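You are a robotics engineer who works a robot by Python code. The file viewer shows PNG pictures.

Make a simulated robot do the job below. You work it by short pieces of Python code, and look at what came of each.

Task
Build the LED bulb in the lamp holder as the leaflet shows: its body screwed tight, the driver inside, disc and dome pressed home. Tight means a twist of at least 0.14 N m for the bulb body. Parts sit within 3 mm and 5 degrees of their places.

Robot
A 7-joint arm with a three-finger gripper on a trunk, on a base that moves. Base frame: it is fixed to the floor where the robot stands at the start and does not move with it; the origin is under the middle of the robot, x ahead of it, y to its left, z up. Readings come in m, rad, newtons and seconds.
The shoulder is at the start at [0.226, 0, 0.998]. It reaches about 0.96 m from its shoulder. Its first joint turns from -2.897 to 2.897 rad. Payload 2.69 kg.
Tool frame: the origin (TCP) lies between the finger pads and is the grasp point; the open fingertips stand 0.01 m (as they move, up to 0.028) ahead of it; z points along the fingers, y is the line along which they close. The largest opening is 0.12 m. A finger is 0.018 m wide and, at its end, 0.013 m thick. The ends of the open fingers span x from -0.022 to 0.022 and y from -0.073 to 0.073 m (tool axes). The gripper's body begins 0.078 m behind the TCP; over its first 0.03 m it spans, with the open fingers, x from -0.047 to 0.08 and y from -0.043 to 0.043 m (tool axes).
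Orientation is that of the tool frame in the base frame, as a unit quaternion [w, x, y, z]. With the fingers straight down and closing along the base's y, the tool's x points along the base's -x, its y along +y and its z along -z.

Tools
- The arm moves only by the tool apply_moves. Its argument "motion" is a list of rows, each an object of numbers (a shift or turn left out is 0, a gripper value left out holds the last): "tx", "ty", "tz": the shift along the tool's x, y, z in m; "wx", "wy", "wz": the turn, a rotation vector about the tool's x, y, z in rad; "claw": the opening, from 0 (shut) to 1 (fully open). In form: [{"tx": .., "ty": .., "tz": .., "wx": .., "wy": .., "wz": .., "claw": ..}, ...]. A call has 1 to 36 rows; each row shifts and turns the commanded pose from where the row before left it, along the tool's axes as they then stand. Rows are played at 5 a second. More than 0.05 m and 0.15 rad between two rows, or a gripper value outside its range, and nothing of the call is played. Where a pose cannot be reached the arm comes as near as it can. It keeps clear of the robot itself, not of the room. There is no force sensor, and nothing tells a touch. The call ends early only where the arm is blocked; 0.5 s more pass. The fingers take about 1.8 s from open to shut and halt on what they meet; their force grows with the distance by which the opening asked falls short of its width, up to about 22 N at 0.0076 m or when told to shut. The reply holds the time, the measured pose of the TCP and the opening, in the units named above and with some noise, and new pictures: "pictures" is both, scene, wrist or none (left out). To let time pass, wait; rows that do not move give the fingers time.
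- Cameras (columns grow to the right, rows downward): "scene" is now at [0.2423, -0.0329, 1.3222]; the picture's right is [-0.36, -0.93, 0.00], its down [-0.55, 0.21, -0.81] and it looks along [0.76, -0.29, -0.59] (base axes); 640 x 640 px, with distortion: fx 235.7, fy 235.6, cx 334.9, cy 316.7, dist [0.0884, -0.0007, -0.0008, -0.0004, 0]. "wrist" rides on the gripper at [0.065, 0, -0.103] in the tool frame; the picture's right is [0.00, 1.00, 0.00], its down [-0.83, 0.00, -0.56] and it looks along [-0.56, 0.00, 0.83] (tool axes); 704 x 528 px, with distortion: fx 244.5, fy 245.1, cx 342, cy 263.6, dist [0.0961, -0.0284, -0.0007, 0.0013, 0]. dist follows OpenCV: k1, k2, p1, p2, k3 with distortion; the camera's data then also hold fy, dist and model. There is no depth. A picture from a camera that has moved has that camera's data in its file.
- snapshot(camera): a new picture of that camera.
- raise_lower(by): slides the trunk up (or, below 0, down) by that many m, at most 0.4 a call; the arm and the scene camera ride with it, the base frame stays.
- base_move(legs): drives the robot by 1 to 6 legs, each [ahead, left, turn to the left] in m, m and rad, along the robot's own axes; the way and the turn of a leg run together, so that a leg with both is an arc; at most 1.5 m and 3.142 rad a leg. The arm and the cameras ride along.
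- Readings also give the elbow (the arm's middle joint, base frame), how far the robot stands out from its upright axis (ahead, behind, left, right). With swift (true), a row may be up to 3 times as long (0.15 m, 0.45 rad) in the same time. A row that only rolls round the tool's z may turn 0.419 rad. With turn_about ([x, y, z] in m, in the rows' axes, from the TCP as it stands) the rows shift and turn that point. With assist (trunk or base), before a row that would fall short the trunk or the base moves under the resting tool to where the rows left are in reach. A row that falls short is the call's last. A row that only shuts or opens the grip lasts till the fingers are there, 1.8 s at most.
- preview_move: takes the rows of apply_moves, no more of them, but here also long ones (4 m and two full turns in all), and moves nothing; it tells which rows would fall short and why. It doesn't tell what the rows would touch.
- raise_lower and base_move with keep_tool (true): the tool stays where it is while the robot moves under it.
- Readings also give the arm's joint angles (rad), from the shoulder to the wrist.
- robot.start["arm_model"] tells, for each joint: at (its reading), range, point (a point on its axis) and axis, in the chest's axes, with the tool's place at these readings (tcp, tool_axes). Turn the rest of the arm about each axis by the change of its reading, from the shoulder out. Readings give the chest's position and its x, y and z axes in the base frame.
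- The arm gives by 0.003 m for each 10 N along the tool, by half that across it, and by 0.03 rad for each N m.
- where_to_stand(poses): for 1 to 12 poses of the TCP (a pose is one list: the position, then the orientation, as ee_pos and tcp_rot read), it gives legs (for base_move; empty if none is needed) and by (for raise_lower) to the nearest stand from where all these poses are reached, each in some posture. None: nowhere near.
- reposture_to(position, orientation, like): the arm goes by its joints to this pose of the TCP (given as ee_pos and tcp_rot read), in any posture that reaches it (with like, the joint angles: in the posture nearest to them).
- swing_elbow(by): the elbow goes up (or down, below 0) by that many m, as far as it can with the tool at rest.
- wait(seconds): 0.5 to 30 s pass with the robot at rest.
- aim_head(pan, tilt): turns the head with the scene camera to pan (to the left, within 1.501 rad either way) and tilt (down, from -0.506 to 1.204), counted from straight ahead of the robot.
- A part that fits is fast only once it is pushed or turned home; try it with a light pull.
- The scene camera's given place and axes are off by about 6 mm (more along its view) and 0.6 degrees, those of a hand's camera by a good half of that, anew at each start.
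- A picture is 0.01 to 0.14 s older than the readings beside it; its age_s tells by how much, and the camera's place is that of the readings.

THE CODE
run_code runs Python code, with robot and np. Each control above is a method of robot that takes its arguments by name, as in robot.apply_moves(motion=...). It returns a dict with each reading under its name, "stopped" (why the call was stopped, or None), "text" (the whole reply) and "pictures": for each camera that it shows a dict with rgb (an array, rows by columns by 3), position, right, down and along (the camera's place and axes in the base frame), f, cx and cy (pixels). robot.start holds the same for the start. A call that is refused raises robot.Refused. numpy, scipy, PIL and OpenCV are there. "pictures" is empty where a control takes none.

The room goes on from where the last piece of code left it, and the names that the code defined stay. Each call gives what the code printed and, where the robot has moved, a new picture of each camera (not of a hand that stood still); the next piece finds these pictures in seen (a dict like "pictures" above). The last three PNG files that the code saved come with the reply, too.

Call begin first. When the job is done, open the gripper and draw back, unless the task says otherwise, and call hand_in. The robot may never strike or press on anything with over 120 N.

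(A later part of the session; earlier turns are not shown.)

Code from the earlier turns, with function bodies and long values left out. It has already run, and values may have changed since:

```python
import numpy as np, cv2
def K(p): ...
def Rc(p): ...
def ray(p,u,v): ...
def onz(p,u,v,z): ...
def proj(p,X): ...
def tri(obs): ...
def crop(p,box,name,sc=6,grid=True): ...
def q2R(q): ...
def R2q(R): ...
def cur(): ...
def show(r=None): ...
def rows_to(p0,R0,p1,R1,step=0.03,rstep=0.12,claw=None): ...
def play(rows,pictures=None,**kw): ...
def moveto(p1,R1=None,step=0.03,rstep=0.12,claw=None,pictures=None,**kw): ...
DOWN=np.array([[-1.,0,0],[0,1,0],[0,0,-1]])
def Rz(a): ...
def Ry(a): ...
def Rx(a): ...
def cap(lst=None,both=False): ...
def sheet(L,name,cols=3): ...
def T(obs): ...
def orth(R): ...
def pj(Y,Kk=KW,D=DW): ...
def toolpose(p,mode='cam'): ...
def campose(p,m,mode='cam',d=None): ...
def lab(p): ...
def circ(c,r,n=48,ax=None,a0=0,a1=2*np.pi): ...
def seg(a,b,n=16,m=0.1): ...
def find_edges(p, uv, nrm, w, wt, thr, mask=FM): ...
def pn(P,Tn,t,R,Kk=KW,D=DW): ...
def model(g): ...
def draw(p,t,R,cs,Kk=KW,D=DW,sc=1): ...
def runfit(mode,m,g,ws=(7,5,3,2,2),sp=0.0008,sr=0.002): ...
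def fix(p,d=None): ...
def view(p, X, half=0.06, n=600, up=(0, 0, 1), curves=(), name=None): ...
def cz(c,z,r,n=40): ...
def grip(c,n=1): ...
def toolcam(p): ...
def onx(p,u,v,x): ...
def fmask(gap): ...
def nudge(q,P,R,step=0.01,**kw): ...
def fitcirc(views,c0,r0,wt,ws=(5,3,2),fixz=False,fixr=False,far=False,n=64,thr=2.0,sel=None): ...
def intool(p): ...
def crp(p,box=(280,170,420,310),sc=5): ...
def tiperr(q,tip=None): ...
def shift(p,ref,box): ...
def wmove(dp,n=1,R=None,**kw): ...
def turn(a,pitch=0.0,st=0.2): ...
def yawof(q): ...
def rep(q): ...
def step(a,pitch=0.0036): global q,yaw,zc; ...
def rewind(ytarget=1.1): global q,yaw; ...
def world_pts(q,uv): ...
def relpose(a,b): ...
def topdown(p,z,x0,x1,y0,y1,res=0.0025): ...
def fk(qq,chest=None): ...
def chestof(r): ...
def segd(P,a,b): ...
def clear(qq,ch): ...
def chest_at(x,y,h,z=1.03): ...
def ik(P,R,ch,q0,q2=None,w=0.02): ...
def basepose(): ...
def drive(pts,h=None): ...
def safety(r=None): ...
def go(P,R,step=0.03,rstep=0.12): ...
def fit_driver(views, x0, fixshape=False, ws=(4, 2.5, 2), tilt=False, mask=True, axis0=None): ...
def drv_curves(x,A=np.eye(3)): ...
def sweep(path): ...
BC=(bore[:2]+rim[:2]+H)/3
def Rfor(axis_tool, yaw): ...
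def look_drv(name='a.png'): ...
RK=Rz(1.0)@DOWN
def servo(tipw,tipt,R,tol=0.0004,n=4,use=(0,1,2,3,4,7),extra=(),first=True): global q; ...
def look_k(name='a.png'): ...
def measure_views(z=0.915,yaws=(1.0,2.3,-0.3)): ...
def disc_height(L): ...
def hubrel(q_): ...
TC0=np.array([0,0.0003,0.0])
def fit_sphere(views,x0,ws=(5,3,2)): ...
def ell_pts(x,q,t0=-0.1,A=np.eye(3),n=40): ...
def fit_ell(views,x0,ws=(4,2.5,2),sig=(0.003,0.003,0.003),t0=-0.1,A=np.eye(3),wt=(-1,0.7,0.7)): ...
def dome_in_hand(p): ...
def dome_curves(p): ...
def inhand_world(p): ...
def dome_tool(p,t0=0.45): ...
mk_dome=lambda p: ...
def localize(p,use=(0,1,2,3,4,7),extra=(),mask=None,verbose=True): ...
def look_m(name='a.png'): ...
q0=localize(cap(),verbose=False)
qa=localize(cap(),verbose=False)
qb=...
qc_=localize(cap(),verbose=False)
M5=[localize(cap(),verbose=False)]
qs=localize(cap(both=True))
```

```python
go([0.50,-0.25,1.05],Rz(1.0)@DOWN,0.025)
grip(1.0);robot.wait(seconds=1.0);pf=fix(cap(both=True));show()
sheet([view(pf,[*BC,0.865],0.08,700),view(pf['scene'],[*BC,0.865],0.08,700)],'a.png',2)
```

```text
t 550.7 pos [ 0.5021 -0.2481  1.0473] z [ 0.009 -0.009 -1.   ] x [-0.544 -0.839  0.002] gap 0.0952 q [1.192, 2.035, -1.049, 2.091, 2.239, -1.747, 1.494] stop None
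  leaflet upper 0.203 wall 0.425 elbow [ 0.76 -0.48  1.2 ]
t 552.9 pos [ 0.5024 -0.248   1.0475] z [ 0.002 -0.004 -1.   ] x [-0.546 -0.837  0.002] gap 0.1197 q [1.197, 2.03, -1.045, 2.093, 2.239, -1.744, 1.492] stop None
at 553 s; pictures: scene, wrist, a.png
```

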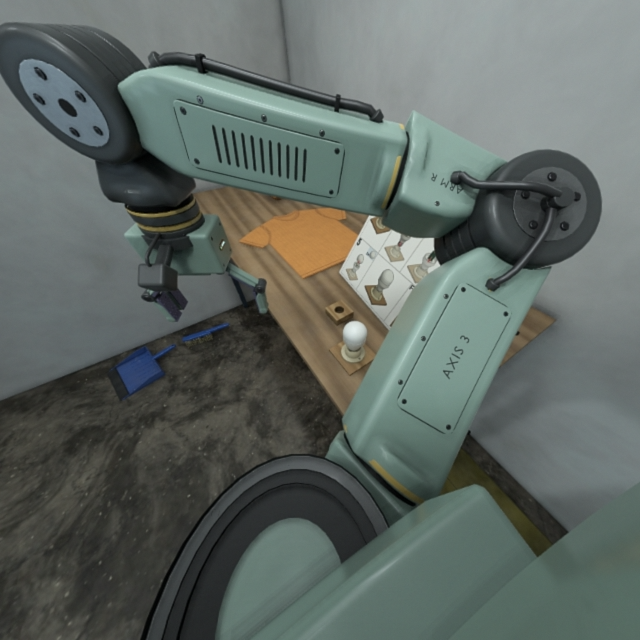

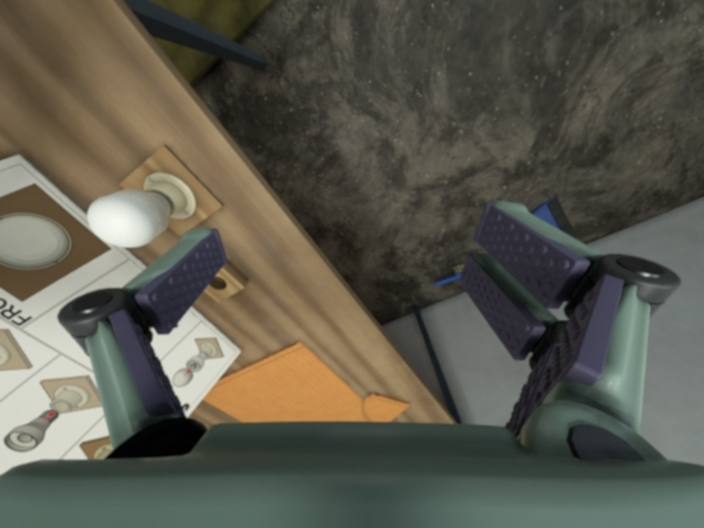

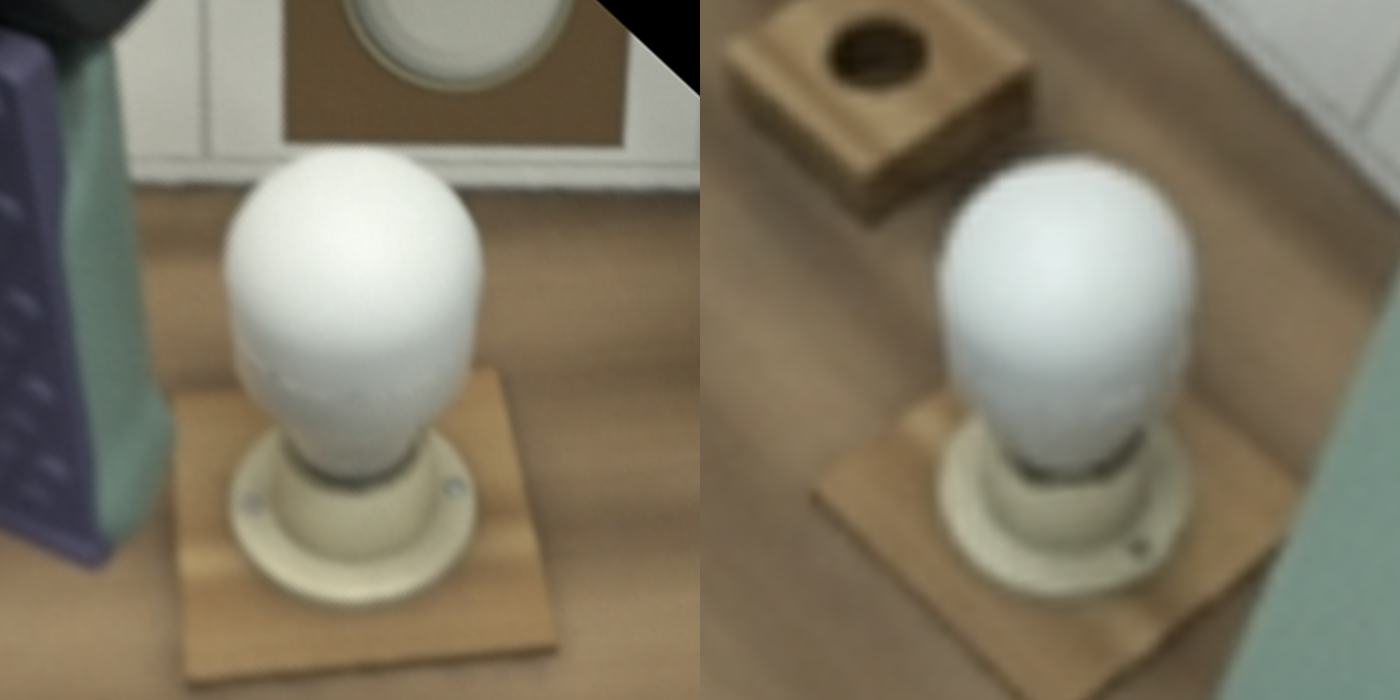

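Request:
hand_in()

```text
Handed in.
```

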